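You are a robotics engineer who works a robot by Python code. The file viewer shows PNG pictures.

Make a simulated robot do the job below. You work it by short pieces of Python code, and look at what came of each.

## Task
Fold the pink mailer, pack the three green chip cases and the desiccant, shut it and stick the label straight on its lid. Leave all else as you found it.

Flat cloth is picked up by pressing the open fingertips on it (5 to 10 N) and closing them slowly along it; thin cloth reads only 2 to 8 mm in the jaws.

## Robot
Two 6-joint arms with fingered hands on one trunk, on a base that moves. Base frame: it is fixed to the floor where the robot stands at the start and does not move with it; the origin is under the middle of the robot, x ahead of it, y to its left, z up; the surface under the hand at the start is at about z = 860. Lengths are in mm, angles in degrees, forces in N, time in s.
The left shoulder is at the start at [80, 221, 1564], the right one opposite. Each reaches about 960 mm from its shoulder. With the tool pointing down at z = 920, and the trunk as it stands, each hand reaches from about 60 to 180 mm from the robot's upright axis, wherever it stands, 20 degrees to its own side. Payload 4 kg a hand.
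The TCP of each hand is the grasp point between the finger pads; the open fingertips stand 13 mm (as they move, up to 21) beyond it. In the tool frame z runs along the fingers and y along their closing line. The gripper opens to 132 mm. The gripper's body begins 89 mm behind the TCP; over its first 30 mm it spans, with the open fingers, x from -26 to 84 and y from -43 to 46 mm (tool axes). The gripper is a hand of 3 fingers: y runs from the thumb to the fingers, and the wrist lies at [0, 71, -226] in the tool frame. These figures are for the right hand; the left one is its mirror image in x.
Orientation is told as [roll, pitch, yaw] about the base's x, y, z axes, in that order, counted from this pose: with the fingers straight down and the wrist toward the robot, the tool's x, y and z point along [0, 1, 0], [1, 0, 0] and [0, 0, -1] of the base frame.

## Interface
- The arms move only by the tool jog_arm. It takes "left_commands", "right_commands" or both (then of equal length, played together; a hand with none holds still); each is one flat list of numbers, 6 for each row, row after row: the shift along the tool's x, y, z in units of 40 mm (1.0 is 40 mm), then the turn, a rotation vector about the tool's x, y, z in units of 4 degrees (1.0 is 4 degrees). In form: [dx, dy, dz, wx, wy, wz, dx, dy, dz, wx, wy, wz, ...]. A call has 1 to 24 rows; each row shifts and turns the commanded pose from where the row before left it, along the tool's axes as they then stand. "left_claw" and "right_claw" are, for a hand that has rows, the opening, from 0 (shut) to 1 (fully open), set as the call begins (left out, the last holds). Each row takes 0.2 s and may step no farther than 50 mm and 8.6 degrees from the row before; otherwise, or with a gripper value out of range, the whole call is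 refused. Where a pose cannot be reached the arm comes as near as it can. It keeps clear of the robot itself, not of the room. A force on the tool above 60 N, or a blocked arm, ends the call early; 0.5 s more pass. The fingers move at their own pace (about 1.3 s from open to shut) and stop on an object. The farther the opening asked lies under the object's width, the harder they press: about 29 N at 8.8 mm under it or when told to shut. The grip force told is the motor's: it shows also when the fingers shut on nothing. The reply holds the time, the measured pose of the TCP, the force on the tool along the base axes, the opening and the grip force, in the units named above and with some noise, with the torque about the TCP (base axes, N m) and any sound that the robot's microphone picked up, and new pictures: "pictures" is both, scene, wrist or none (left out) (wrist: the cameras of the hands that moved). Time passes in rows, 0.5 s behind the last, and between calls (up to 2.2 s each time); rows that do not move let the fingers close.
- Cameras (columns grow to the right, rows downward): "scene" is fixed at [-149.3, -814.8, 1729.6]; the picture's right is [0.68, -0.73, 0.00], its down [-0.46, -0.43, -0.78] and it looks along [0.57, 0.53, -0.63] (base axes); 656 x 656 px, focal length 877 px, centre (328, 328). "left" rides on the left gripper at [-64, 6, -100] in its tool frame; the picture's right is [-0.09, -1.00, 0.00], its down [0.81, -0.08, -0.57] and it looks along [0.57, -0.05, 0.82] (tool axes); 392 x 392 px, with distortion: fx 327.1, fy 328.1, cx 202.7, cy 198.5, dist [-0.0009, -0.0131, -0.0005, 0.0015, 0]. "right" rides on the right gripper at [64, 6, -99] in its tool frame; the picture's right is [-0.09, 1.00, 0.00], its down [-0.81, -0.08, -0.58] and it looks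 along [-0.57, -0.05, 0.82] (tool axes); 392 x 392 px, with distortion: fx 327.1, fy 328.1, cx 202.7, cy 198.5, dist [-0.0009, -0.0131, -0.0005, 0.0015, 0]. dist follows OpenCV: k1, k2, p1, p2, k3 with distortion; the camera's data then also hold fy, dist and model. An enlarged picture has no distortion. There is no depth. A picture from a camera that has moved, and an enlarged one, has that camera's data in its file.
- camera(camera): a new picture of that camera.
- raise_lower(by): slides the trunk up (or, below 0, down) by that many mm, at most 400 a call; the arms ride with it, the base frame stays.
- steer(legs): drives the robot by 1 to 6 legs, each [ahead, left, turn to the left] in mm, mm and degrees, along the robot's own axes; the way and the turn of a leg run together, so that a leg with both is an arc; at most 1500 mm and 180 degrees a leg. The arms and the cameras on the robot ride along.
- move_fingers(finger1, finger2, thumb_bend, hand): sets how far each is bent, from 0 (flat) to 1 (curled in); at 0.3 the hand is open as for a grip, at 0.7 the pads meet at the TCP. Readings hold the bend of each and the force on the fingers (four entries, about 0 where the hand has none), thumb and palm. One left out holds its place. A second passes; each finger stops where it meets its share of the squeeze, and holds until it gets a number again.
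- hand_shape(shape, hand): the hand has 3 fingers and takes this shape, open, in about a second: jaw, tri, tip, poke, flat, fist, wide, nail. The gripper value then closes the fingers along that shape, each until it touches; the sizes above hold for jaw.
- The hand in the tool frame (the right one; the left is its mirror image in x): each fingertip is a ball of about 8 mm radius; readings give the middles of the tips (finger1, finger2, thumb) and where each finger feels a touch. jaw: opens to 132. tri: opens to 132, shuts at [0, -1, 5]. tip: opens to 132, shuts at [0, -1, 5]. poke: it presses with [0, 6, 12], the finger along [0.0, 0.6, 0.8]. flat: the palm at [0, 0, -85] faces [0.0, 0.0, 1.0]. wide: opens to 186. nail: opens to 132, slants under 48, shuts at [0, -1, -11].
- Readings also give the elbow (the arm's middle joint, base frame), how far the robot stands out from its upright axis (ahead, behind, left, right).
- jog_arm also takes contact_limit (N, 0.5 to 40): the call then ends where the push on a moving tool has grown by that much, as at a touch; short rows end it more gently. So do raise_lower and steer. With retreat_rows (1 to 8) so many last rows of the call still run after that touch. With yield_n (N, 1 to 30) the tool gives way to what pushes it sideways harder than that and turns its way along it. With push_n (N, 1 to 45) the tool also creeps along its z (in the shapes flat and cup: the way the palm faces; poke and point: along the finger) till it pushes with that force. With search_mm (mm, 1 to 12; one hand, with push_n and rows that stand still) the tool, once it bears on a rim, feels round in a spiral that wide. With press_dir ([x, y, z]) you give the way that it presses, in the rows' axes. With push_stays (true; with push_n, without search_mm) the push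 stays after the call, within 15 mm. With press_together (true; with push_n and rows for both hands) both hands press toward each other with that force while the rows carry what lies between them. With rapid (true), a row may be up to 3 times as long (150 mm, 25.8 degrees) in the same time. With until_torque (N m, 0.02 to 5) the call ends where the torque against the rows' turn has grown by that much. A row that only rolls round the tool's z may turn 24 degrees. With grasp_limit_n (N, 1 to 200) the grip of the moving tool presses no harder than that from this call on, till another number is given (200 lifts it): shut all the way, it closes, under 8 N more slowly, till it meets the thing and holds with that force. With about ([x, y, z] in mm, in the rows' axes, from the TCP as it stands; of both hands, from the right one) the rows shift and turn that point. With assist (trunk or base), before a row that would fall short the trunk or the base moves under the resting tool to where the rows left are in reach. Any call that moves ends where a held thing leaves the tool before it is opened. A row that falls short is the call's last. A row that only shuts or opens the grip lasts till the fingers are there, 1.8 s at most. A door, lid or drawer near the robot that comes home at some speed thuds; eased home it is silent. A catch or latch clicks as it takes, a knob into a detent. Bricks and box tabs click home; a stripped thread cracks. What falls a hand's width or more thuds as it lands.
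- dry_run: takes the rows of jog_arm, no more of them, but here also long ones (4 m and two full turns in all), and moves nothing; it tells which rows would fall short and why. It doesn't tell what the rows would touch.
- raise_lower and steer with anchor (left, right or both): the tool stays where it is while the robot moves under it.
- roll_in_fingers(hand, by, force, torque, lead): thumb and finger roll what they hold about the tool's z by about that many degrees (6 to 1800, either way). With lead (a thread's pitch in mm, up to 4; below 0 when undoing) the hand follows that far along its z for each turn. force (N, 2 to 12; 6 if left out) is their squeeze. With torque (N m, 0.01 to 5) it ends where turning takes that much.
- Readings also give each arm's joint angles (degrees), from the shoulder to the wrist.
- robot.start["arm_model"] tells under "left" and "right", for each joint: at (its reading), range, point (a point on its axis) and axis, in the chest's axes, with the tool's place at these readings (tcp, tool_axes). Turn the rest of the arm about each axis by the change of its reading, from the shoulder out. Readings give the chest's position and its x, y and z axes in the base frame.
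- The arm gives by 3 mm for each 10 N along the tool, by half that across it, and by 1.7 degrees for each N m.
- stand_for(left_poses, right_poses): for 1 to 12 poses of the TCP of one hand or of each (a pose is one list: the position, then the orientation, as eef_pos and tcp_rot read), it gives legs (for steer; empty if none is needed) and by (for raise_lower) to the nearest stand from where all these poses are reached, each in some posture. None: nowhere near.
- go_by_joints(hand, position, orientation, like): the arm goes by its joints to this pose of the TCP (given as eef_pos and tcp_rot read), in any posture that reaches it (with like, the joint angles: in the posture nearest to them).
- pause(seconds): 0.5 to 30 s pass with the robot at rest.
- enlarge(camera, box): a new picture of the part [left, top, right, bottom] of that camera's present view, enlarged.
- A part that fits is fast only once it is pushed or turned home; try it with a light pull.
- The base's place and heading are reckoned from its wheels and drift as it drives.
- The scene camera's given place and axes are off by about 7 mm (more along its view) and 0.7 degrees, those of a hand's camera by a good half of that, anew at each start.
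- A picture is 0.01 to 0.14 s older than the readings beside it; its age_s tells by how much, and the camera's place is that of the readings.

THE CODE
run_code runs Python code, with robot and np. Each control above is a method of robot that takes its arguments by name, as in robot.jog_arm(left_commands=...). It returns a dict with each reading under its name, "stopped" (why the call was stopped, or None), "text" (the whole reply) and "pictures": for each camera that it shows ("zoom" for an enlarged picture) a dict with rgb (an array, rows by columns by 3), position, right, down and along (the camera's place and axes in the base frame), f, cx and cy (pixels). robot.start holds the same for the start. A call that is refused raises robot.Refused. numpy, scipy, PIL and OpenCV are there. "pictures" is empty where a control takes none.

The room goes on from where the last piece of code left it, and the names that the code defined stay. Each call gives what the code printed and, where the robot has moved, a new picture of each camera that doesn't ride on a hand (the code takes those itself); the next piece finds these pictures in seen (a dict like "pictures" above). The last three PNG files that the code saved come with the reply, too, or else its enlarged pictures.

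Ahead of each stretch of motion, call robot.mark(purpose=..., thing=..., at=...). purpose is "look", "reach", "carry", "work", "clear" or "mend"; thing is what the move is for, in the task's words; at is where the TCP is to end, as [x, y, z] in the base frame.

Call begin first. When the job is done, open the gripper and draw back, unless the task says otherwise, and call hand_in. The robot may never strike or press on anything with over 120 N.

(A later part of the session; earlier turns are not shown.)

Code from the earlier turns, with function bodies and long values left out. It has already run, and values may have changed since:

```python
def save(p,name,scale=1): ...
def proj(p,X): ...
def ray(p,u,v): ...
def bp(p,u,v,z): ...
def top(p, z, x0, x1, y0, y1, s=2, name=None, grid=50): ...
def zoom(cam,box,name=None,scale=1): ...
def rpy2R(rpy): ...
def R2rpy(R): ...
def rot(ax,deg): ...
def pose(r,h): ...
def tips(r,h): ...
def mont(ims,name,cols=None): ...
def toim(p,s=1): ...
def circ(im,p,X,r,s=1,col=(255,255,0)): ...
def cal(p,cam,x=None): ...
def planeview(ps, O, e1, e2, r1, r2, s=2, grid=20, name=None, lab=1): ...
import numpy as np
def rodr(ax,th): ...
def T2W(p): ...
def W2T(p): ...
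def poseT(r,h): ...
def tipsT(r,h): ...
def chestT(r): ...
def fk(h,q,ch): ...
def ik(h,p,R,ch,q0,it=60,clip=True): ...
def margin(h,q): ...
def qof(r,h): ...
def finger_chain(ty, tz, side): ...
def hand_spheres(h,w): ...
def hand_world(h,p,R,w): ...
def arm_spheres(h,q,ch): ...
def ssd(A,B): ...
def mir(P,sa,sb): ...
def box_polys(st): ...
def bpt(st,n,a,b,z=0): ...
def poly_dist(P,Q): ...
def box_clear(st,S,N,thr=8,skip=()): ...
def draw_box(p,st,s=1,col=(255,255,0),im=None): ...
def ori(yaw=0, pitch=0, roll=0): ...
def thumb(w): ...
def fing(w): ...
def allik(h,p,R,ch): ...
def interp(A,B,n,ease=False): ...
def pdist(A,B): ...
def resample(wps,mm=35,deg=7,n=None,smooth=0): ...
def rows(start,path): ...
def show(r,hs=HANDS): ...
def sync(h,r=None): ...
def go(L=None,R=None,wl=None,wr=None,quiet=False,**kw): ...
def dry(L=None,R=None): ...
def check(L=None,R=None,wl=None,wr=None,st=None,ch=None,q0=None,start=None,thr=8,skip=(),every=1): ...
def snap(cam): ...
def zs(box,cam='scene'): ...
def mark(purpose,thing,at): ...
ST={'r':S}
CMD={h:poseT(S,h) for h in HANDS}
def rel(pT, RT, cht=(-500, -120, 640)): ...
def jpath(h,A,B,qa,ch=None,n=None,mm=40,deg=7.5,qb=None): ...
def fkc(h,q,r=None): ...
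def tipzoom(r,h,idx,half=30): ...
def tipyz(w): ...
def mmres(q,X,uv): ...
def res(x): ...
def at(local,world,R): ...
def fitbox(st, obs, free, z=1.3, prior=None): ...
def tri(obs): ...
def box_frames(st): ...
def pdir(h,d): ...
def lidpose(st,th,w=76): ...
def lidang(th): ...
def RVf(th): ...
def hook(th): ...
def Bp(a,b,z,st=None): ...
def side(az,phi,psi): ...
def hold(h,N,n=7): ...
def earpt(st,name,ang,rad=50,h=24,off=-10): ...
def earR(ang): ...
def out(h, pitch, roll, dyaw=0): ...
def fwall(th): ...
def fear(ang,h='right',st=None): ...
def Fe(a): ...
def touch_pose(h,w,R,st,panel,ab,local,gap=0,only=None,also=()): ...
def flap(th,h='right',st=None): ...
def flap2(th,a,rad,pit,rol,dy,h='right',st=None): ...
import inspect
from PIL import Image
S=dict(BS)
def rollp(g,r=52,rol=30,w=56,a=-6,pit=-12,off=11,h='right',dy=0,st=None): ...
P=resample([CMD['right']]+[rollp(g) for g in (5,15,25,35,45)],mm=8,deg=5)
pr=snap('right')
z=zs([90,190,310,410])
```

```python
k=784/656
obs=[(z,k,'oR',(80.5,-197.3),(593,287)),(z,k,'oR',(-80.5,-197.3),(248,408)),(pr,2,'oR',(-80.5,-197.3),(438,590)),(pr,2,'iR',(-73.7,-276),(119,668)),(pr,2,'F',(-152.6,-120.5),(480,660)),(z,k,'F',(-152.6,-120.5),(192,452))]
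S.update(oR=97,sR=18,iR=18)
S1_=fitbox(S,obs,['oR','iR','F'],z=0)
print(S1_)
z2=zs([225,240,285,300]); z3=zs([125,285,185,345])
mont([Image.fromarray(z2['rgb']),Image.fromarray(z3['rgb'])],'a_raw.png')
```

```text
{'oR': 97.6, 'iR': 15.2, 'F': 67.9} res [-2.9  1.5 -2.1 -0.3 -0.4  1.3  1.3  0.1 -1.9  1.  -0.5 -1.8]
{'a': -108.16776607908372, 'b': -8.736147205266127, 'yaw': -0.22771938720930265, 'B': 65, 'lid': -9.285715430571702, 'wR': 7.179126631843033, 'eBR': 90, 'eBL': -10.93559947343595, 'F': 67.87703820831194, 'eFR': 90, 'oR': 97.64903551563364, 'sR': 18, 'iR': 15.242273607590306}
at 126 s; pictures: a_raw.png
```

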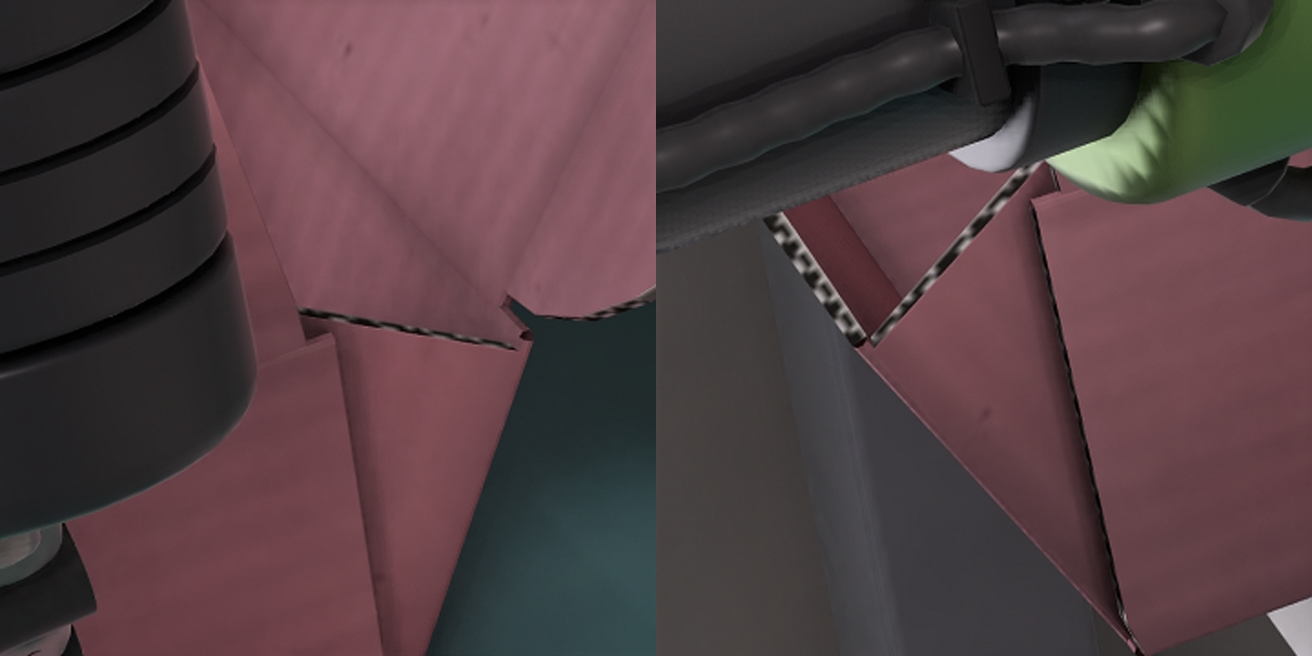

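```python
S=dict(S1_); S.update(eFR=110,eBR=110,sR=17,iR=16)
def twop(Pf,Pt,w,za,zf=None,h='left'):
    # Pf finger mid point, Pt thumb point (b is solved), za: a-component of the tool z
    D=16.7+w
    Pf=np.array(Pf,float); da=Pf[0]-Pt[0]; dz=Pf[2]-Pt[1]
    db=np.sqrt(D*D-da*da-dz*dz)*(1 if h=='left' else -1)
    y=np.array([da,db,dz])/D
    # z=(za,zb,zz) unit, perpendicular to y, pointing down
    best=None
    for t in np.radians(np.arange(-89,89,0.1)):
        v=np.array([za,np.sqrt(1-za*za)*np.sin(t),-np.sqrt(1-za*za)*np.cos(t)])
        e=abs(v@y)
        if best is None or e<best[0]: best=(e,v)
    zt=best[1]-(best[1]@y)*y; zt/=np.linalg.norm(zt)
    R=np.c_[np.cross(y,zt),y,zt]
    P=Bp(*Pf); P[2]=Pf[2]+12*abs(R[2,0])
    return at(fing(w),P,R)
WG=124
Gp=[twop((18,112,13),(12,15),WG,0.2),twop((-5,105,12),(-50,50),WG,0.1),twop((-25,98,11),(-98,84),WG,-0.1),twop((-33,95,11),(-122,80),WG,-0.15),twop((-33,95,11),(-116,58),WG,-0.1),twop((-10,95,11),(-89,58),WG,-0.1)]
for g in Gp: print(np.round(g[0],1),np.round(R2rpy(g[1]),1),'thumb',np.round(g[0]+g[1]@thumb(WG),1),'wrist',np.round(g[0]+g[1]@[0,71,-226]))
PG=resample([CMD['left']]+Gp,mm=15,deg=7)
print(len(PG))
check(L=PG,wl=WG,st=S,thr=12)
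```

```text
[-93.7  33.4  21.3] [-11.6   0.8  87.6] thumb [-95.9 -37.3  18.4] wrist [-136.  109.  242.]
[-135.6   34.3   37.9] [-11.5  15.7  70.6] thumb [-157.9  -31.2   53.2] wrist [-136.  170.  232.]
[-168.6   44.6   54.1] [-14.9  31.3  52.6] thumb [-205.7   -5.7   87.5] wrist [-109.  218.  204.]
[-184.3   47.1   52.4] [-16.2  29.4  43.5] thumb [-229.6    2.6   83.8] wrist [-106.  209.  207.]
[-181.6   36.7   40.6] [-7.9 19.5 51.3] thumb [-223.7  -16.7   60.5] wrist [-117.  167.  228.]
[-156.6   35.    40.4] [-7.  19.5 53.4] thumb [-196.7  -19.9   60.3] wrist [-94. 165. 228.]
13
 0 | l [-90  40  18] q[  3  -8  90  42 -78  74] tab2 l{base: (f2tip, -1.0), oL: (f2tip, 0.3)} | r [-115 -135  107] q[ -7 -12  98  71 -73  81] r{iR: (thtip, 3.2)} 
 1 | l [-100   34   24] q[  4  -8  91  45 -82  71] tab5 l{base: (f2tip, 1.8), oL: (f2tip, 6.2)} r{iR: (thtip, 3.2)} 
 2 | l [-112   34   29] q[  7  -8  90  48 -89  66] tab4 l{base: (f2tip, 1.4), oL: (f2tip, 6.4)} r{iR: (thtip, 3.2)} 
 3 | l [-125   34   34] q[ 11  -8  89  51 -97  61] tab4 l{base: (f2tip, 1.1), oL: (f2tip, 7.4)} r{iR: (thtip, 3.2)} 
 4 | l [-138   35   39] q[  13   -6   87   53 -104   56] tab4 l{base: (f2tip, 0.8), oL: (f2tip, 8.8)} r{iR: (thtip, 3.2)} 
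 5 | l [-148   38   44] q[  16   -4   84   55 -111   52] tab3 l{base: (f2tip, 0.2), oL: (f2tip, 9.0)} r{iR: (thtip, 3.2)} 
 6 | l [-157   41   49] q[  18   -2   80   56 -115   49] ERR20 tab3 wall15 l{base: (f2tip, -0.1), oL: (f2tip, 10.1)} r{iR: (thtip, 3.2)} 
 7 | l [-167   44   53] q[  20    0   76   56 -115   45] ERR64 tab3 wall3 l{base: (f2tip, -0.1), F: (thtip, 11.3), oL: (f2, 11.6)} r{iR: (thtip, 3.2)} 
 8 | l [-179   46   53] q[  19    1   76   52 -115   40] ERR93 tab3 wall8 l{base: (f2tip, -0.1), F: (thtip, 7.9)} r{iR: (thtip, 3.2)} 
 9 | l [-183   44   49] q[  17   -1   79   49 -115   41] ERR81 tab2 l{base: (f2tip, -0.3), F: (thtip, 5.0)} r{iR: (thtip, 3.2)} 
10 | l [-182   38   43] q[  13   -3   83   48 -115   46] ERR44 tab3 l{base: (f2tip, -0.2), F: (th, -1.9)} r{iR: (thtip, 3.2)} 
11 | l [-171   36   41] q[  11   -3   83   47 -115   49] ERR28 tab3 l{base: (f2tip, -0.1), F: (thtip, -9.3)} r{iR: (thtip, 3.2)} 
12 | l [-157   35   40] q[  11   -1   80   48 -115   50] ERR20 tab3 l{base: (f2tip, -0.1), F: (thtip, 4.6)} r{iR: (thtip, 3.2)}
at 126 s; pictures: none, as the robot has not moved
```

```python
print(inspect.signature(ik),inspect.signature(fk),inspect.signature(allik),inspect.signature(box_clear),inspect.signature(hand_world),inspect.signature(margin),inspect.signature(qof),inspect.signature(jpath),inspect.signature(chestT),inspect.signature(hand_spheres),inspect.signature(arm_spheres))
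for fb in (95,50,20):
  for za in (0.1,0.25,0.4):
    Gp=[twop((18,112,13),(12,15),WG,0.2),twop((-5,(105+fb)/2,12),(-50,45),WG,(0.2+za)/2),twop((-25,fb,11),(-98,80),WG,za),twop((-33,fb,11),(-120,76),WG,za),twop((-33,fb,11),(-116,55),WG,za),twop((-20,fb,11),(-89,55),WG,za)]
    print('fb',fb,'za',za)
    check(L=Gp[1:],wl=WG,st=S,thr=6,skip=('base','oL','iR'))
```

```text
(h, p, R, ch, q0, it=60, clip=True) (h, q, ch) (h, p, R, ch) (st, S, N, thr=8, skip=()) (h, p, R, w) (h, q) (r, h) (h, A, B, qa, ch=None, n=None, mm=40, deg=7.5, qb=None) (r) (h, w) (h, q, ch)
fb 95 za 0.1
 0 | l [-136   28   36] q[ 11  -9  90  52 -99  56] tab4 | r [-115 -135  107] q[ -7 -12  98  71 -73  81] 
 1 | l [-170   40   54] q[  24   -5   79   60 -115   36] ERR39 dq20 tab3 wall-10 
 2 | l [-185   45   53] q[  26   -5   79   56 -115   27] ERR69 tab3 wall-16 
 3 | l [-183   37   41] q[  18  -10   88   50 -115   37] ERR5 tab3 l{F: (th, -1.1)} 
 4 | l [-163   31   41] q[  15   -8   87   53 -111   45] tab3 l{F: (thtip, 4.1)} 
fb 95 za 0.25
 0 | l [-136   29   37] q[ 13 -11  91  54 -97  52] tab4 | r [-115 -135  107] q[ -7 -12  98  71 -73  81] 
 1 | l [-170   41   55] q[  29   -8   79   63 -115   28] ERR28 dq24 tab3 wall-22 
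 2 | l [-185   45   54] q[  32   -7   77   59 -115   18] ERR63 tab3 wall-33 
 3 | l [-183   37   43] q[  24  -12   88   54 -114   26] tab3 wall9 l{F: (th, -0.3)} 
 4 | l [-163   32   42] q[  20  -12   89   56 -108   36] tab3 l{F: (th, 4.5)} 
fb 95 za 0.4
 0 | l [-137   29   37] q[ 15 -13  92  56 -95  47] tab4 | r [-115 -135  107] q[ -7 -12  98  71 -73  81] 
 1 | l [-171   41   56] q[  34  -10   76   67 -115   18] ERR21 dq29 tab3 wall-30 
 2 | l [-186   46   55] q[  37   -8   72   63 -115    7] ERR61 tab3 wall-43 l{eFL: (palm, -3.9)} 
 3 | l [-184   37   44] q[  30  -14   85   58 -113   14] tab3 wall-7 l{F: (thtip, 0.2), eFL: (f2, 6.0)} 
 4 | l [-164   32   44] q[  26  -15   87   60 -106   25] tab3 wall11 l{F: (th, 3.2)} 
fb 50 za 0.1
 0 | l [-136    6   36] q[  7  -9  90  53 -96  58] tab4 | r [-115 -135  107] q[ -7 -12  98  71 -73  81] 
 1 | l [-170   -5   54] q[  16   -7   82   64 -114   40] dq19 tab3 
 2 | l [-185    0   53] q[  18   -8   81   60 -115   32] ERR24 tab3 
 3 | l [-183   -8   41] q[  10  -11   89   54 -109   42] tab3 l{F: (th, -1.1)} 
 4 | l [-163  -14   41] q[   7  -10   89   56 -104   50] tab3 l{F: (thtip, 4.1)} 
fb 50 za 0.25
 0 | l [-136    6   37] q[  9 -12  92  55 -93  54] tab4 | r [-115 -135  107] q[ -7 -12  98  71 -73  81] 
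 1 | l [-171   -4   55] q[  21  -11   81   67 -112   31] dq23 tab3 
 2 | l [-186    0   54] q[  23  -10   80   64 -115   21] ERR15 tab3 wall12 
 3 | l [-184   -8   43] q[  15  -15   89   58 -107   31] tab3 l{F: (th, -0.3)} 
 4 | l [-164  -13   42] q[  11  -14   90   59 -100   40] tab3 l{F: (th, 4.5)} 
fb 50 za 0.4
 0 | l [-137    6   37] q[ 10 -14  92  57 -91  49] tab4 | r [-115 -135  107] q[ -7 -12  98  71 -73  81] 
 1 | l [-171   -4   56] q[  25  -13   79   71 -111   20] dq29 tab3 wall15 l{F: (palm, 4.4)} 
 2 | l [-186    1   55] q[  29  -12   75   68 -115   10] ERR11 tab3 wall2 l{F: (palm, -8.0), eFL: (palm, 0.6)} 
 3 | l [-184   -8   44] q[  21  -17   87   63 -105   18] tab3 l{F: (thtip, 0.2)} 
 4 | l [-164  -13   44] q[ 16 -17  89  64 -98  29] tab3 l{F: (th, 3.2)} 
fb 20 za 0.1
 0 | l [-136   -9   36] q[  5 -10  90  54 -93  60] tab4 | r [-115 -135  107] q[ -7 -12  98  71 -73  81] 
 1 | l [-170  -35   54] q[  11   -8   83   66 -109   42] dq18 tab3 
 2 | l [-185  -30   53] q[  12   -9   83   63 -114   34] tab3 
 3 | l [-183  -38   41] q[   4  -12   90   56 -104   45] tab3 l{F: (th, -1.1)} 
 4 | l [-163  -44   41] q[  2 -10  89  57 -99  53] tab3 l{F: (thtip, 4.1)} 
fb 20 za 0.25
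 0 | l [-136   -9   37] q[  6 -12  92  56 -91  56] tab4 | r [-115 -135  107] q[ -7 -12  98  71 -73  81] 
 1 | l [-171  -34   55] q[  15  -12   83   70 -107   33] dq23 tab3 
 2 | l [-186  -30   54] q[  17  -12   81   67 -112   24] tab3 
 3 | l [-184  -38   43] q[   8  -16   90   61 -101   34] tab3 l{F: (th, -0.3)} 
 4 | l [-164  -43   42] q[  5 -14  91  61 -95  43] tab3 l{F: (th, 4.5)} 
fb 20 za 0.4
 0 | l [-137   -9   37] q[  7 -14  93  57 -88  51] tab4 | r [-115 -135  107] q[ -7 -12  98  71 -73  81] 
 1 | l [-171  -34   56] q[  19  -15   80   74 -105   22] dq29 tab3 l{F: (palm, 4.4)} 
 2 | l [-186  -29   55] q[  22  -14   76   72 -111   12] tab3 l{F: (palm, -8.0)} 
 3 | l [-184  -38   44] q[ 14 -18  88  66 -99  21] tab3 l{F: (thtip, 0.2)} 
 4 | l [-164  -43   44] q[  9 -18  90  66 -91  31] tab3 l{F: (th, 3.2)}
at 126 s; pictures: none, as the robot has not moved
```

```python
cur=poseT(ST['r'],'left')
Gp=[twop((12,100,13),(0,22),WG,0.21),twop((-5,78,12),(-45,48),WG,0.22),twop((-25,50,11.5),(-97,79),WG,0.23),twop((-33,38,11.5),(-119,77),WG,0.23)]
Gq=[twop((-33,38,11.5),(-116,60),WG,0.2),twop((-20,38,11.5),(-90,57),WG,0.15)]
PG=resample([cur]+Gp,mm=16,deg=7)
print(len(PG))
check(L=PG,wl=WG,st=S,thr=16,skip=('base','oL'))
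S9=dict(S); S9.update(F=90,eFR=90,oR=90,sR=22,iR=22)
PQ=resample([Gp[-1]]+Gq,mm=8,deg=4)
check(L=PQ,wl=WG,st=S9,thr=16,skip=('base','oL'))
for g in PG+PQ: print(np.round(g[0]+g[1]@thumb(WG)-Bp(0,0,0),1),np.round(pdist(g,cur),1))
```

```text
10
 0 | l [-91  39  21] q[  3  -9  91  43 -78  74] tab5 | r [-115 -135  107] q[ -7 -12  98  71 -73  81] r{iR: (thtip, 3.2)} 
 1 | l [-99  27  24] q[  3  -9  91  45 -79  72] tab5 r{iR: (thtip, 3.2)} 
 2 | l [-110   19   28] q[  4 -10  92  48 -83  68] tab4 r{iR: (thtip, 3.2)} 
 3 | l [-122   12   33] q[  7 -11  92  52 -87  62] tab4 r{iR: (thtip, 3.2)} 
 4 | l [-133    6   38] q[  9 -11  91  56 -93  56] tab4 r{iR: (thtip, 3.2)} 
 5 | l [-143    3   42] q[ 12 -12  90  59 -97  50] tab3 r{iR: (thtip, 3.2)} 
 6 | l [-153    0   47] q[  15  -12   88   62 -102   44] tab2 r{iR: (thtip, 3.2)} 
 7 | l [-162   -3   51] q[  18  -11   85   65 -107   38] tab3 l{F: (thtip, 14.4)} r{iR: (thtip, 3.2)} 
 8 | l [-172   -6   55] q[  20  -11   82   66 -112   32] tab3 l{F: (thtip, 8.6)} r{iR: (thtip, 3.2)} 
 9 | l [-185  -12   54] q[  20  -11   81   65 -115   25] tab3 l{F: (thtip, 10.0)} r{iR: (thtip, 3.2)} 
 0 | l [-184  -14   52] q[  18  -12   84   64 -113   28] tab3 l{F: (f2, -5.7)} | r [-115 -135  107] q[ -7 -12  98  71 -73  81] r{iR: (thtip, -2.0)} 
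 1 | l [-184  -16   49] q[  16  -13   86   62 -110   31] tab3 l{F: (f2, -3.5)} r{iR: (thtip, -2.0)} 
 2 | l [-183  -18   46] q[  13  -13   88   60 -108   34] tab3 l{F: (f2, -1.4)} r{iR: (thtip, -2.0)} 
 3 | l [-178  -21   45] q[  11  -13   89   59 -106   38] tab3 l{F: (f2, 3.7)} r{iR: (thtip, -2.0)} 
 4 | l [-171  -23   44] q[   9  -12   89   59 -104   43] tab3 l{F: (thtip, 9.6)} r{iR: (thtip, -2.0)} 
 5 | l [-164  -25   43] q[   7  -11   89   58 -102   47] tab3 l{F: (thtip, 0.0)} r{iR: (thtip, -2.0)} 
[ 15.2 -23.   18.3] [14.6  3. ]
[  4.6 -34.9  23.4] [29.2  6. ]
[ -9.8 -43.   31.6] [42.6 11. ]
[-27.  -47.7  42. ] [55.8 17.3]
[-44.2 -51.5  52.1] [69.5 23.7]
[-58.2 -52.   61.5] [79.7 29.9]
[-72.  -51.7  70.6] [90.1 36.1]
[-85.8 -50.7  79.1] [100.5  42.4]
[-100.5  -49.8   85.6] [111.5  48.6]
[-119.1  -51.2   84.6] [124.5  54.1]
[-118.1  -55.3   79.2] [124.4  51.3]
[-117.2  -59.3   73.7] [124.5  48.6]
[-116.3  -63.    68.1] [124.6  46. ]
[-109.2  -66.9   65.4] [121.3  43.3]
[-99.6 -70.9  63.8] [116.9  40.4]
[-90.  -74.7  62. ] [112.7  37.6]
at 126 s; pictures: none, as the robot has not moved
```

```python
Gp=[twop((12,100,13),(0,21),WG,0.21),twop((-5,78,12),(-45,44),WG,0.22),twop((-25,55,11.5),(-97,74),WG,0.23),twop((-33,45,11.5),(-119,71),WG,0.23)]
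PG=resample([cur]+Gp,mm=16,deg=7)
for g in PG: print(np.round(g[0]+g[1]@thumb(WG)-Bp(0,0,0),1))
check(L=PG[6:],wl=WG,st=S,thr=16,skip=('base','oL'))
mark('work','front wall of the pink mailer',PG[-1][0])
CMD['left']=(cur[0]+[0,0,-3],CMD['left'][1])   # first row eases the preload by about 3 mm
r=go(L=PG[:5],wl=WG,push_n=13,press_dir=list(map(float,PG[2][1].T@[0,0,-1])),push_stays=True)
print(tipsT(r,'left')-Bp(0,0,0))
```

```text
[ 14.3 -24.   18.2]
[  2.9 -36.9  23.4]
[-14.5 -44.7  32.5]
[-33.8 -50.   42.6]
[-51.4 -52.6  52.7]
[-67.  -51.7  62.7]
[-82.4 -50.   72.1]
[-98.1 -47.8  80.5]
[-119.1  -48.3   78.4]
 0 | l [-160    0   48] q[  16  -12   87   62 -105   40] tab3 l{F: (th, 14.7)} | r [-115 -135  107] q[ -7 -12  98  71 -73  81] r{iR: (thtip, 3.2)} 
 1 | l [-171   -2   52] q[  19  -11   84   64 -110   34] tab3 l{F: (thtip, 5.4)} r{iR: (thtip, 3.2)} 
 2 | l [-185   -7   51] q[  20  -12   83   63 -114   26] tab3 l{F: (thtip, 5.4)} r{iR: (thtip, 3.2)} 
t 127.3 stopped: None {}
  left p [-133.6    9.1   26.5] rpy [-19.5  11.5  70.9] dcmd [  4.8   4.5 -11.6] [ 3.1 -1.7  0. ] F [ 2.6  8.1 20.8] M [ 2.07 -0.49 -0.12] w 126.4 gf 0.0 ff [3.2, 16.5, 0.0, 0.0, 0.0, 0.1] q [  8. -13.  92.  54. -90.  52.]
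  right p [-114.1 -135.5  106.5] rpy [ 11.9  29.9 -90.1] dcmd [ 1.3 -0.5 -0.1] [-0.1  0.1 -0. ] F [ 1.7 -2.   1.1] M [ 0.06 -0.   -0.02] w 56.6 gf 0.1 ff [0.1, 0.0, 0.1, 0.0, 2.6, 0.0] q [ -7. -13.  99.  71. -73.  81.]
  extra {'left_still pressing with': 13, 'left_touch': [[-7.3, 77.5, 11.9], [15.9, 99.5, -1.3], None], 'right_touch': [None, None, [-5.2, -40.0, 14.0]], "left joints allow a turn about the tool's z of": [240.0, -90.0]}
[[  9.94  78.84  12.09]
 [ -8.5  107.6    9.25]
 [-46.47 -48.99  37.43]]
at 127 s; pictures: scene
```

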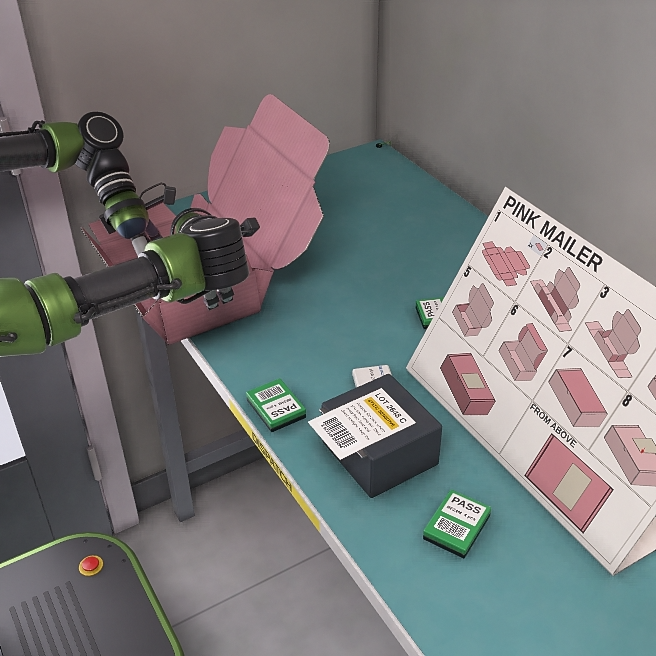

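```python
r=robot.pause(seconds=0.5); ST['r']=r; show(r)
print(tipsT(r,'left')-Bp(0,0,0), r['left_fingertips'], r['left_bend'])
pl=snap('left'); z=zs([90,190,310,410])
mont([draw_box(z,S,1).resize((784,784)),draw_box(pl,S,2)],'a_ov.png')
```

```text
t 127.9 stopped: None {}
  left p [-134.     8.8   30.3] rpy [-19.3  10.8  71.3] dcmd [ 4.3  4.2 -7.8] [ 3.9 -1.8  0.4] F [ 1.1 10.8 24.7] M [ 2.35 -0.34 -0.02] w 124.6 gf 0.1 ff [0.1, 24.7, 0.1, 0.0, 0.0, 0.1] q [  8. -14.  93.  53. -90.  53.]
  right p [-113.6 -134.3  106.9] rpy [ 11.8  29.9 -90.1] dcmd [1.8 0.7 0.3] [-0.1  0.2  0. ] F [ 1.3 -2.1  1.8] M [ 0.1   0.04 -0.03] w 56.6 gf 0.1 ff [0.0, 0.1, 0.1, 0.1, 2.5, 0.0] q [ -7. -13.  99.  71. -73.  81.]
  extra {'left_mean force': [4.87, 8.07, 22.02], 'left_still pressing with': 13, 'left_touch': [None, [15.5, 88.6, 6.0], None], 'right_mean force': [0.71, -2.05, 1.57], 'right_touch': [None, None, [-5.0, -39.7, 12.9]]}
[[  7.46  72.63  15.31]
 [-10.87  96.26  10.72]
 [-46.51 -49.49  40.36]] [[-12.2, 64.5, 7.4], [11.8, 81.6, 0.5], [-0.7, -70.8, 3.7]] [0.35, 0.24, 0.32]
at 128 s; pictures: scene, a_ov.png
```

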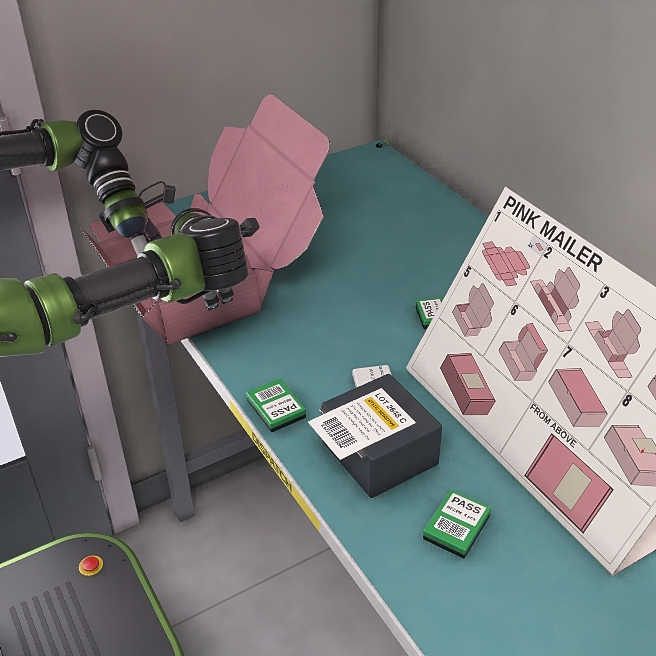

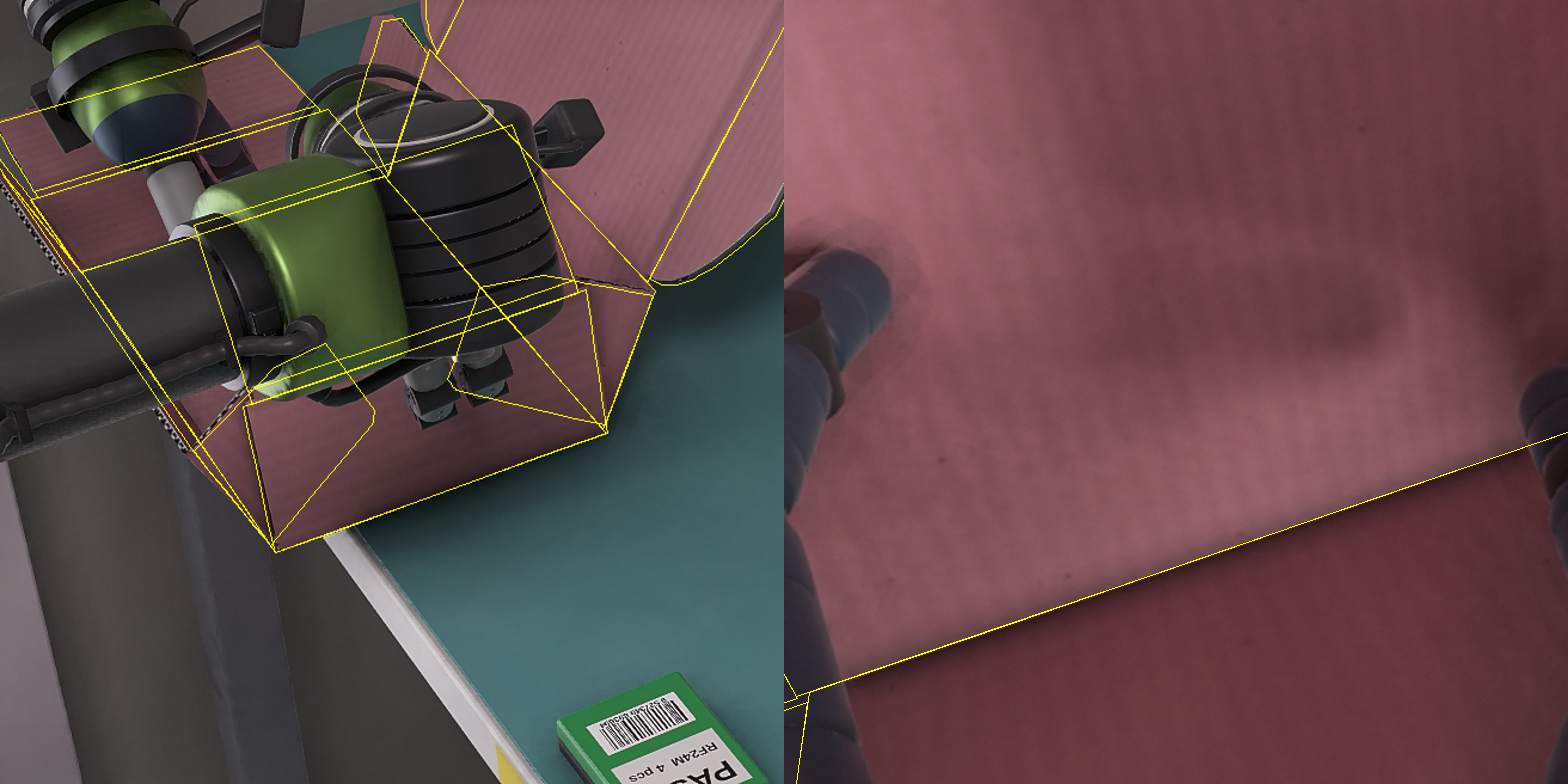

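```python
r=go(L=PG[5:7],push_n=8,press_dir=list(map(float,PG[6][1].T@[0,0,-1])),push_stays=True)
print(tipsT(r,'left')-Bp(0,0,0), r['left_fingertips'], r['left_bend'])
```

```text
t 128.9 stopped: None {}
  left p [-160.1   -1.1   40.2] rpy [-28.3  22.5  60.6] dcmd [-0.3 -1.2 -7.4] [ 0.3 -0.7  0.1] F [-1.4 -6.6 13.7] M [ 0.13 -0.06  0.01] w 99.4 gf 0.2 ff [0.1, 14.1, 0.0, 0.0, 0.0, 0.1] q [  16.  -13.   87.   62. -104.   38.]
  right p [-113.9 -135.7  106.8] rpy [ 12.   30.1 -90.2] dcmd [ 1.5 -0.8  0.2] [ 0.1 -0.  -0.2] F [ 0.5 -2.   1.4] M [0.1  0.02 0.05] w 56.5 gf 0.0 ff [0.0, 0.1, 0.0, 0.0, 2.3, 0.2] q [ -7. -13.  99.  71. -73.  81.]
  extra {'left_still pressing with': 8, 'left_touch': [None, [16.3, 38.6, 19.3], None], 'right_touch': [None, None, [-5.4, -41.8, 13.5]], "left joints allow a turn about the tool's z of": [220.0, -120.0]}
[[ -8.28  57.97  14.66]
 [-42.49  35.59  12.79]
 [-82.45 -51.56  64.59]] [[-12.4, 70.1, 5.1], [11.6, 37.3, 9.9], [-0.7, -70.8, 3.7]] [0.32, 0.51, 0.32]
at 129 s; pictures: scene
```

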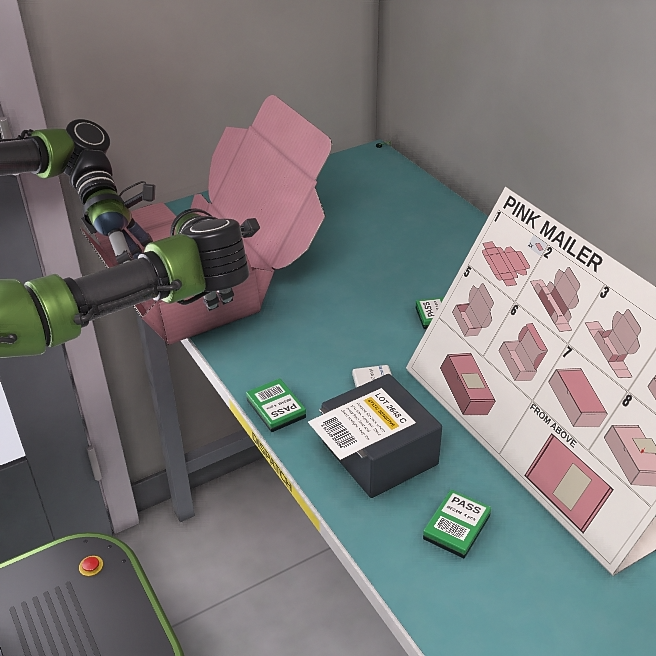

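```python
r=robot.pause(seconds=1.0); ST['r']=r; show(r)
print(tipsT(r,'left')-Bp(0,0,0), r['left_fingertips'], r['left_bend'])
print(r['text'][:1500])
```

```text
t 130.3 stopped: None {}
  left p [-159.3    1.6   44.8] rpy [-27.8  22.3  60.9] dcmd [ 0.5  1.5 -2.8] [ 0.7 -0.4  0.2] F [0.9 3.1 5.8] M [ 0.73 -0.22  0.1 ] w 126.3 gf 0.1 ff [0.0, 6.1, 0.1, 0.0, 0.0, 0.0] q [  16.  -13.   88.   62. -104.   40.]
  right p [-113.6 -136.4  105.9] rpy [ 11.9  29.9 -90. ] dcmd [ 1.8 -1.4 -0.7] [-0.1  0.1  0.1] F [ 0.6 -2.1  1.7] M [ 0.08  0.   -0.05] w 55.9 gf 0.1 ff [0.0, 0.0, 0.1, 0.0, 1.9, 0.0] q [ -7. -13.  99.  71. -73.  81.]
  extra {'left_mean force': [-2.05, -2.14, 10.08], 'left_still pressing with': 8, 'left_touch': [None, [15.9, 108.5, -8.7], None], 'right_mean force': [-0.4, -1.56, 1.68], 'right_touch': [None, None, [-5.0, -39.5, 13.9]]}
[[ -7.73  60.95  19.38]
 [-19.4  101.19  11.47]
 [-81.43 -49.06  68.94]] [[-12.4, 70.1, 5.1], [12.1, 100.4, -12.2], [-0.7, -70.8, 3.7]] [0.32, 0.03, 0.32]
time: 130.3
left_eef_pos: [487.4, 202.7, 904.8]
left_tcp_rot: [-27.8, 22.3, 44.9]
left_force: [1.7, 2.7, 5.8]
left_mean force: [-2.05, -2.14, 10.08]
left_still pressing with: 8
left_torque: [0.64, -0.41, 0.1]
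left_grip_width: 126.3
left_finger_force: 0.1
left_shape: jaw
left_bend: [0.32, 0.03, 0.32]
left_finger forces: [0.0, 6.1, 0.1, 0.0, 0.0, 0.0]
left_fingertips: [[-12.4, 70.1, 5.1], [12.1, 100.4, -12.2], [-0.7, -70.8, 3.7]]
left_touch: [-, [15.9, 108.5, -8.7], -]
left_joint angles: [16.1, -13.0, 0.0, 88.5, 61.8, -104.0, 39.7]
left_elbow: [191.2, 378.4, 1181.9]
right_eef_pos: [493.2, 57.5, 965.9]
right_tcp_rot: [11.9, 29.9, -106.0]
right_force: [0.0, -2.2, 1.7]
right_mean force: [-0.4, -1.56, 1.68]
right_torque: [0.08, -0.02, -0.05]
right_grip_width: 55.9
right_finger_force: 0.1
right_shape: jaw
right_bend: [0.53, 0.53, 0.53]
right_finger forces: [0.0, 0.0, 0.1, 0.0, 1.9, 0.0]
right_fingertips: [[11.4, 35.9, 4.5], [-12.0, 36.2, 5.3], [-0.3, -37.3, 4.7]]
right_touch: [-, -, [-5.0, -39.5, 13.9]]
right_joint angles: [-7.0, -13.2, 0.0, 99.1, 71.1, -73.1, 80.7]
right_elbow: [66.9, -37.8, 1183.8]
trunk travel left (down, up): [-811.0, 29.0]
robot x, y, heading: [100.7, 188.3, -16.4]
stands out: [477.0, 290.0, 352.0, 301.0]
chest position: [101.0, 187.8, 1559.2]
chest axes: [[0.9598, -0.2807, -0.0004], [0.2807, 0.9598, 0.0003], [0.0003, -0.0004, 1.0]]
at 130 s; pictures: scene
```

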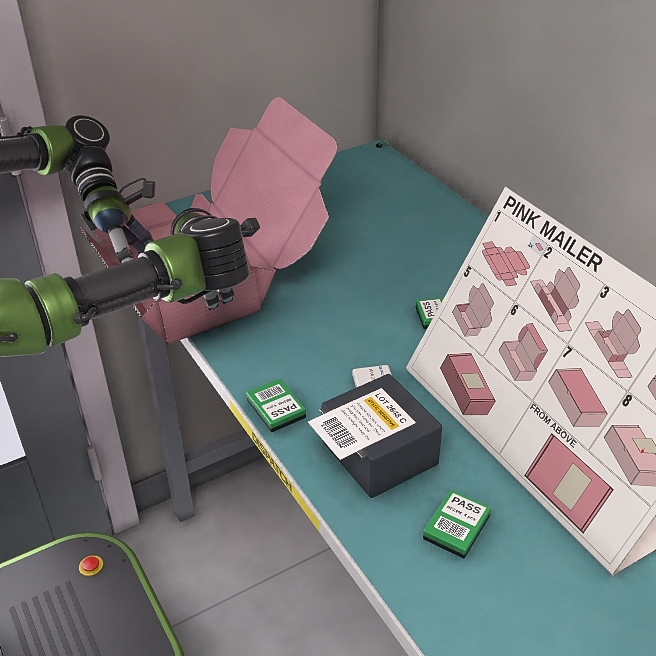

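```python
pl=snap('left'); pr=snap('right'); z=zs([90,190,310,410])
mont([draw_box(z,S,1).resize((784,784)),draw_box(pl,S,2),Image.fromarray(z['rgb']).resize((784,784)),draw_box(pr,S,2)],'a_ov.png',2)
```

```text
at 130 s; pictures: a_ov.png
```

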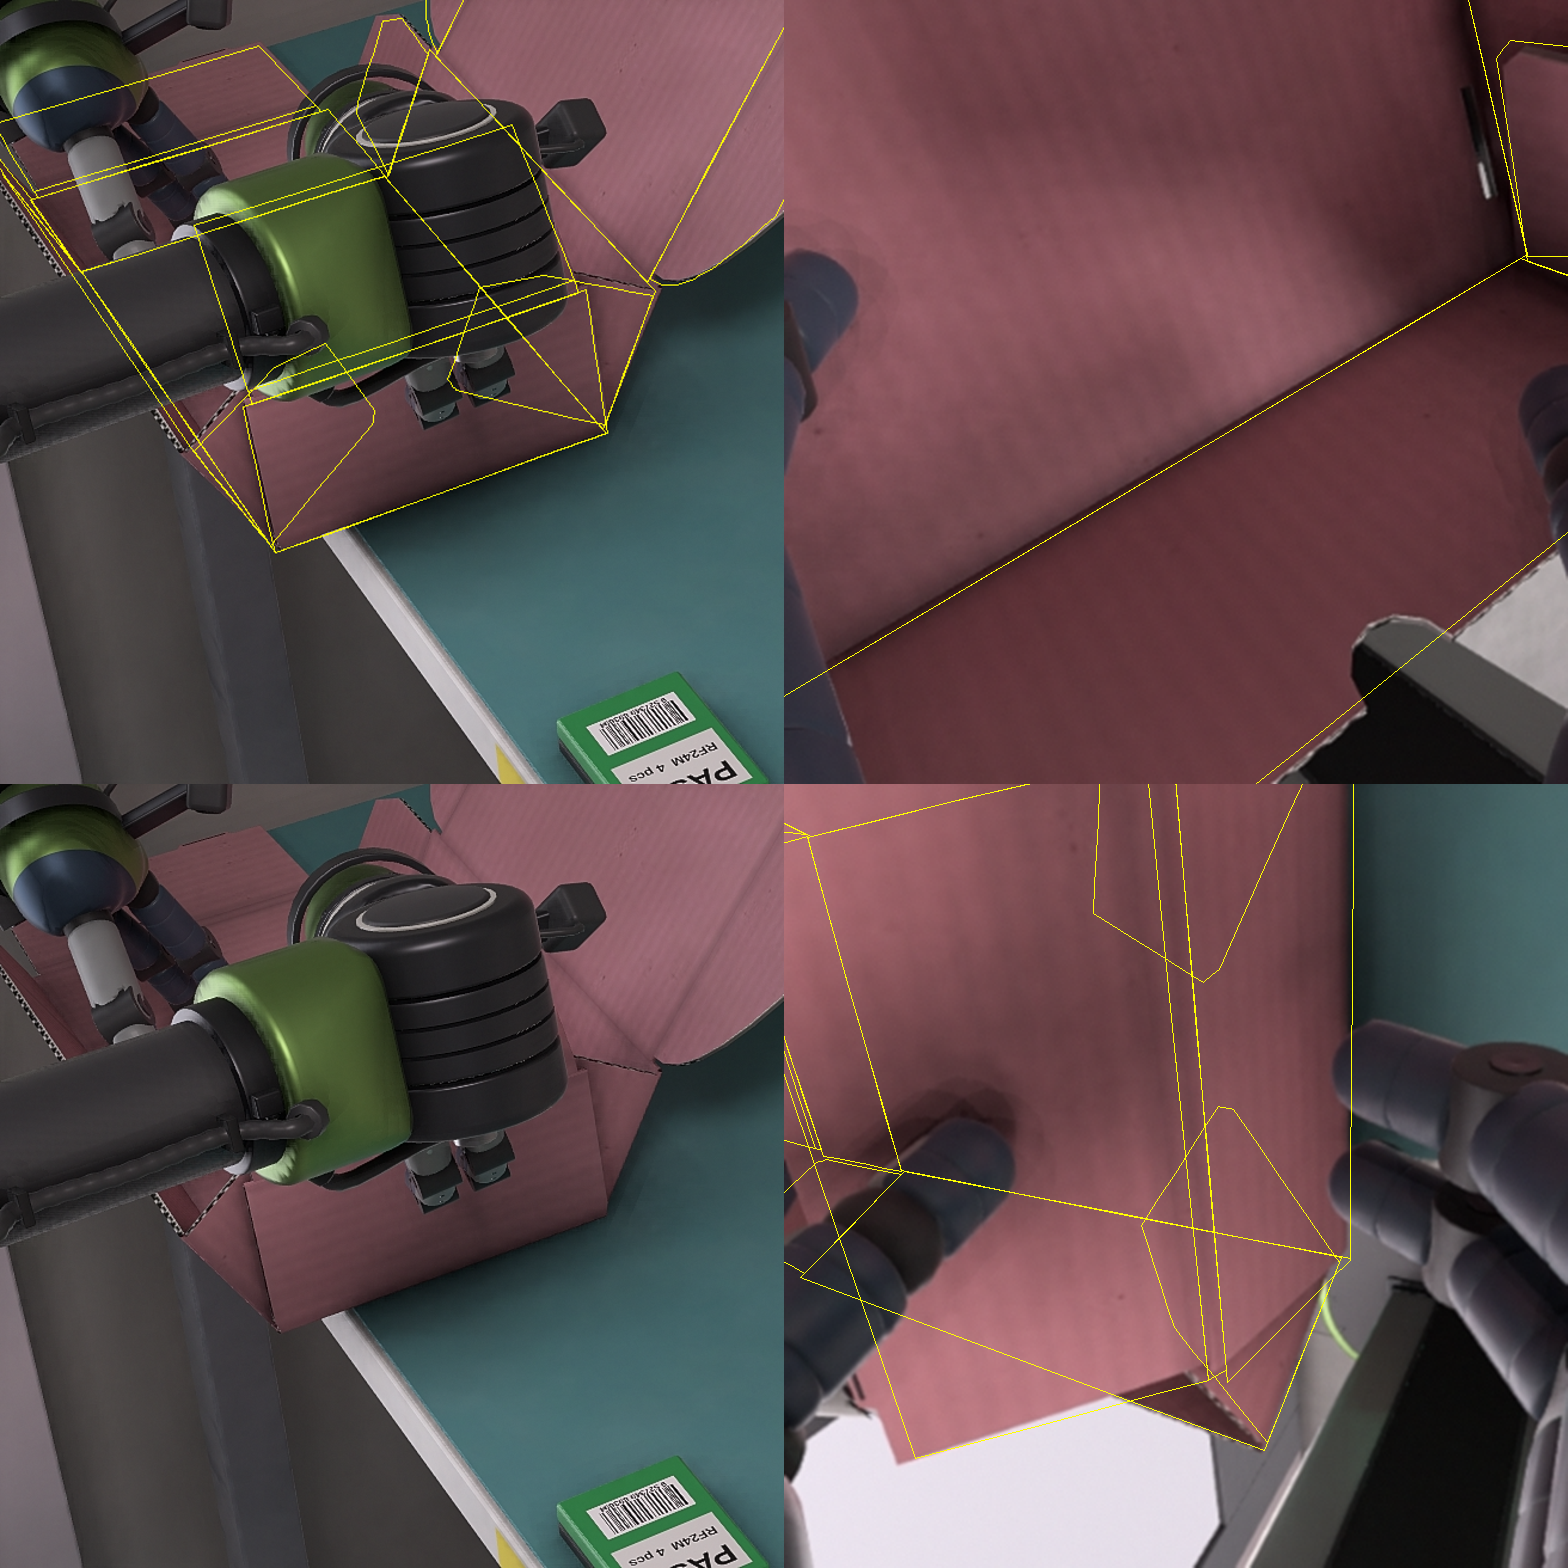

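```python
S.update(F=64,B=61,oR=101,sR=14,iR=13,eFR=115,eBR=115)
cur=poseT(ST['r'],'left')
CMD['left']=(cur[0]+[0,0,-1.3],CMD['left'][1])
Gp=[twop((-22,55,17),(-92,78),WG,0.23),twop((-28,42,17),(-106,77),WG,0.23),twop((-34,35,16),(-121,72),WG,0.23)]
for g in Gp: print(np.round(g[0]+g[1]@thumb(WG)-Bp(0,0,0),1),np.round(g[0]+g[1]@[12,70,5]-Bp(0,0,0),1))
check(L=Gp,wl=WG,st=S,thr=16,skip=('oL',))
r=go(L=Gp)
print(tipsT(r,'left')-Bp(0,0,0), r['left_fingertips'], r['left_bend'])
pl=snap('left'); z=zs([90,190,310,410])
mont([draw_box(z,S,1).resize((784,784)),draw_box(pl,S,2)],'a_ov.png',2)
```

```text
[-92.  -50.   84.4] [-31.8  58.5  17. ]
[-106.1  -57.8   83.9] [-37.4  45.9  17. ]
[-121.1  -59.6   79.4] [-42.9  39.5  16. ]
 0 | l [-166   -3   57] q[  18  -12   87   64 -109   37] tab9 l{base: (f2tip, 5.9)} | r [-115 -135  107] q[ -7 -13  98  71 -73  80] r{iR: (thtip, 5.0)} 
 1 | l [-176  -14   57] q[  17  -13   87   64 -110   33] tab9 l{base: (f2tip, 5.9), F: (thtip, 8.5)} r{iR: (thtip, 5.0)} 
 2 | l [-186  -18   54] q[  16  -13   87   63 -111   28] tab8 l{base: (f2tip, 4.9), F: (thtip, 5.9)} r{iR: (thtip, 5.0)} 
t 131.6 stopped: None {}
  left p [-186.9  -19.8   52.4] rpy [-36.7  23.5  47.6] dcmd [-0.4 -1.9 -1.7] [ 0.1  0.2 -0.1] F [0.3 0.4 0.1] M [-0.01 -0.01  0.02] w 124.8 gf 0.2 ff [0.0, 0.1, 0.0, 0.1, 0.0, 0.0] q [  16.  -14.   87.   63. -111.   28.]
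  right p [-113.7 -136.6  106.1] rpy [ 11.9  29.9 -90. ] dcmd [ 1.6 -1.6 -0.5] [-0.1  0.1  0.1] F [-0.6 -1.7  2.2] M [0.09 0.02 0.01] w 55.9 gf 0.2 ff [0.1, 0.0, 0.0, 0.0, 2.6, 0.0] q [ -7. -13.  99.  71. -73.  81.]
  extra {'right_touch': [None, None, [-6.0, -40.2, 14.2]], "left joints allow a turn about the tool's z of": [200.0, -80.0]}
[[ -24.9    28.7    27.49]
 [ -43.78   36.73   13.89]
 [-121.08  -61.64   78.29]] [[-12.4, 70.1, 5.1], [12.2, 69.3, 5.7], [-0.7, -70.8, 3.7]] [0.32, 0.33, 0.32]
at 132 s; pictures: scene, a_ov.png
```

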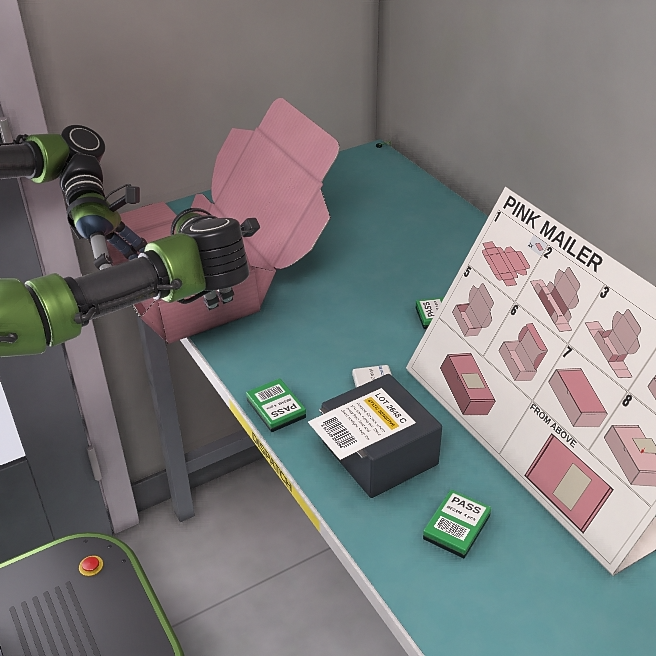

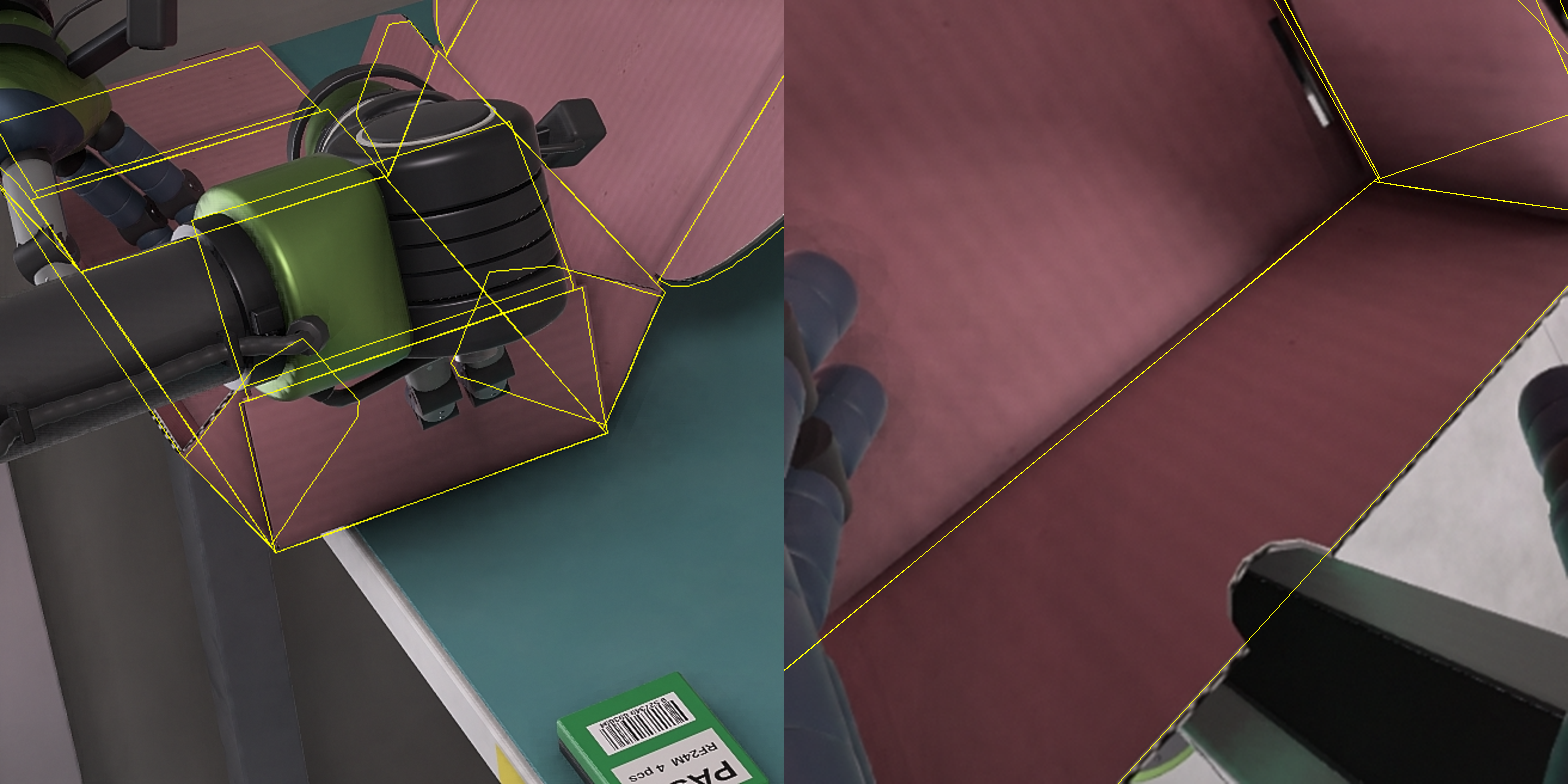

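```python
sync('left')
Gq=[twop((-30,36,13),(-119,64),WG,0.21),twop((-24,38,9.8),(-114,58.5),WG,0.19)]
for g in Gq: print(np.round(g[0]+g[1]@thumb(WG)-Bp(0,0,0),1),np.round(g[0]+g[1]@[12,70,5]-Bp(0,0,0),1))
PQ=resample([CMD['left']]+Gq,mm=4,deg=3); print(len(PQ))
r=go(L=PQ,grasp_limit_n=10)
print(tipsT(r,'left')-Bp(0,0,0), r['left_fingertips'], r['left_bend'])
```

```text
[-119.1  -59.6   71.1] [-38.8  41.1  13. ]
[-114.   -57.9   65.3] [-32.8  43.4   9.8]
4
t 132.9 stopped: None {}
  left p [-180.9  -16.    45.5] rpy [-32.3  19.8  46.5] dcmd [-3.1 -0.2  1.5] [ 0.2 -0.4 -0.4] F [-4.3 -1.1  7.2] M [ 0.12 -0.03 -0.05] w 124.1 gf 0.1 ff [0.1, 5.5, 0.1, 0.1, 2.7, 0.0] q [  13.  -13.   88.   58. -110.   30.]
  right p [-115.1 -135.3  107.2] rpy [ 11.9  29.9 -90.1] dcmd [ 0.2 -0.4  0.6] [-0.1  0.1 -0. ] F [ 1.  -1.6  1.1] M [ 0.08  0.   -0.02] w 56.4 gf 0.1 ff [0.0, 0.0, 0.1, 0.0, 1.9, 0.0] q [ -7. -13.  99.  71. -73.  81.]
  extra {'left_touch': [None, [15.4, 72.1, 13.5], [-2.8, -67.4, 7.5]], 'right_touch': [None, None, [-5.7, -41.2, 14.1]], "left joints allow a turn about the tool's z of": [200.0, -130.0]}
[[ -17.23   32.13   23.93]
 [ -36.89   40.62   12.06]
 [-120.11  -59.2    67.18]] [[-12.4, 70.1, 5.1], [11.9, 67.2, 5.9], [0.7, -73.5, 3.6]] [0.32, 0.34, 0.32]
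at 133 s; pictures: scene
```

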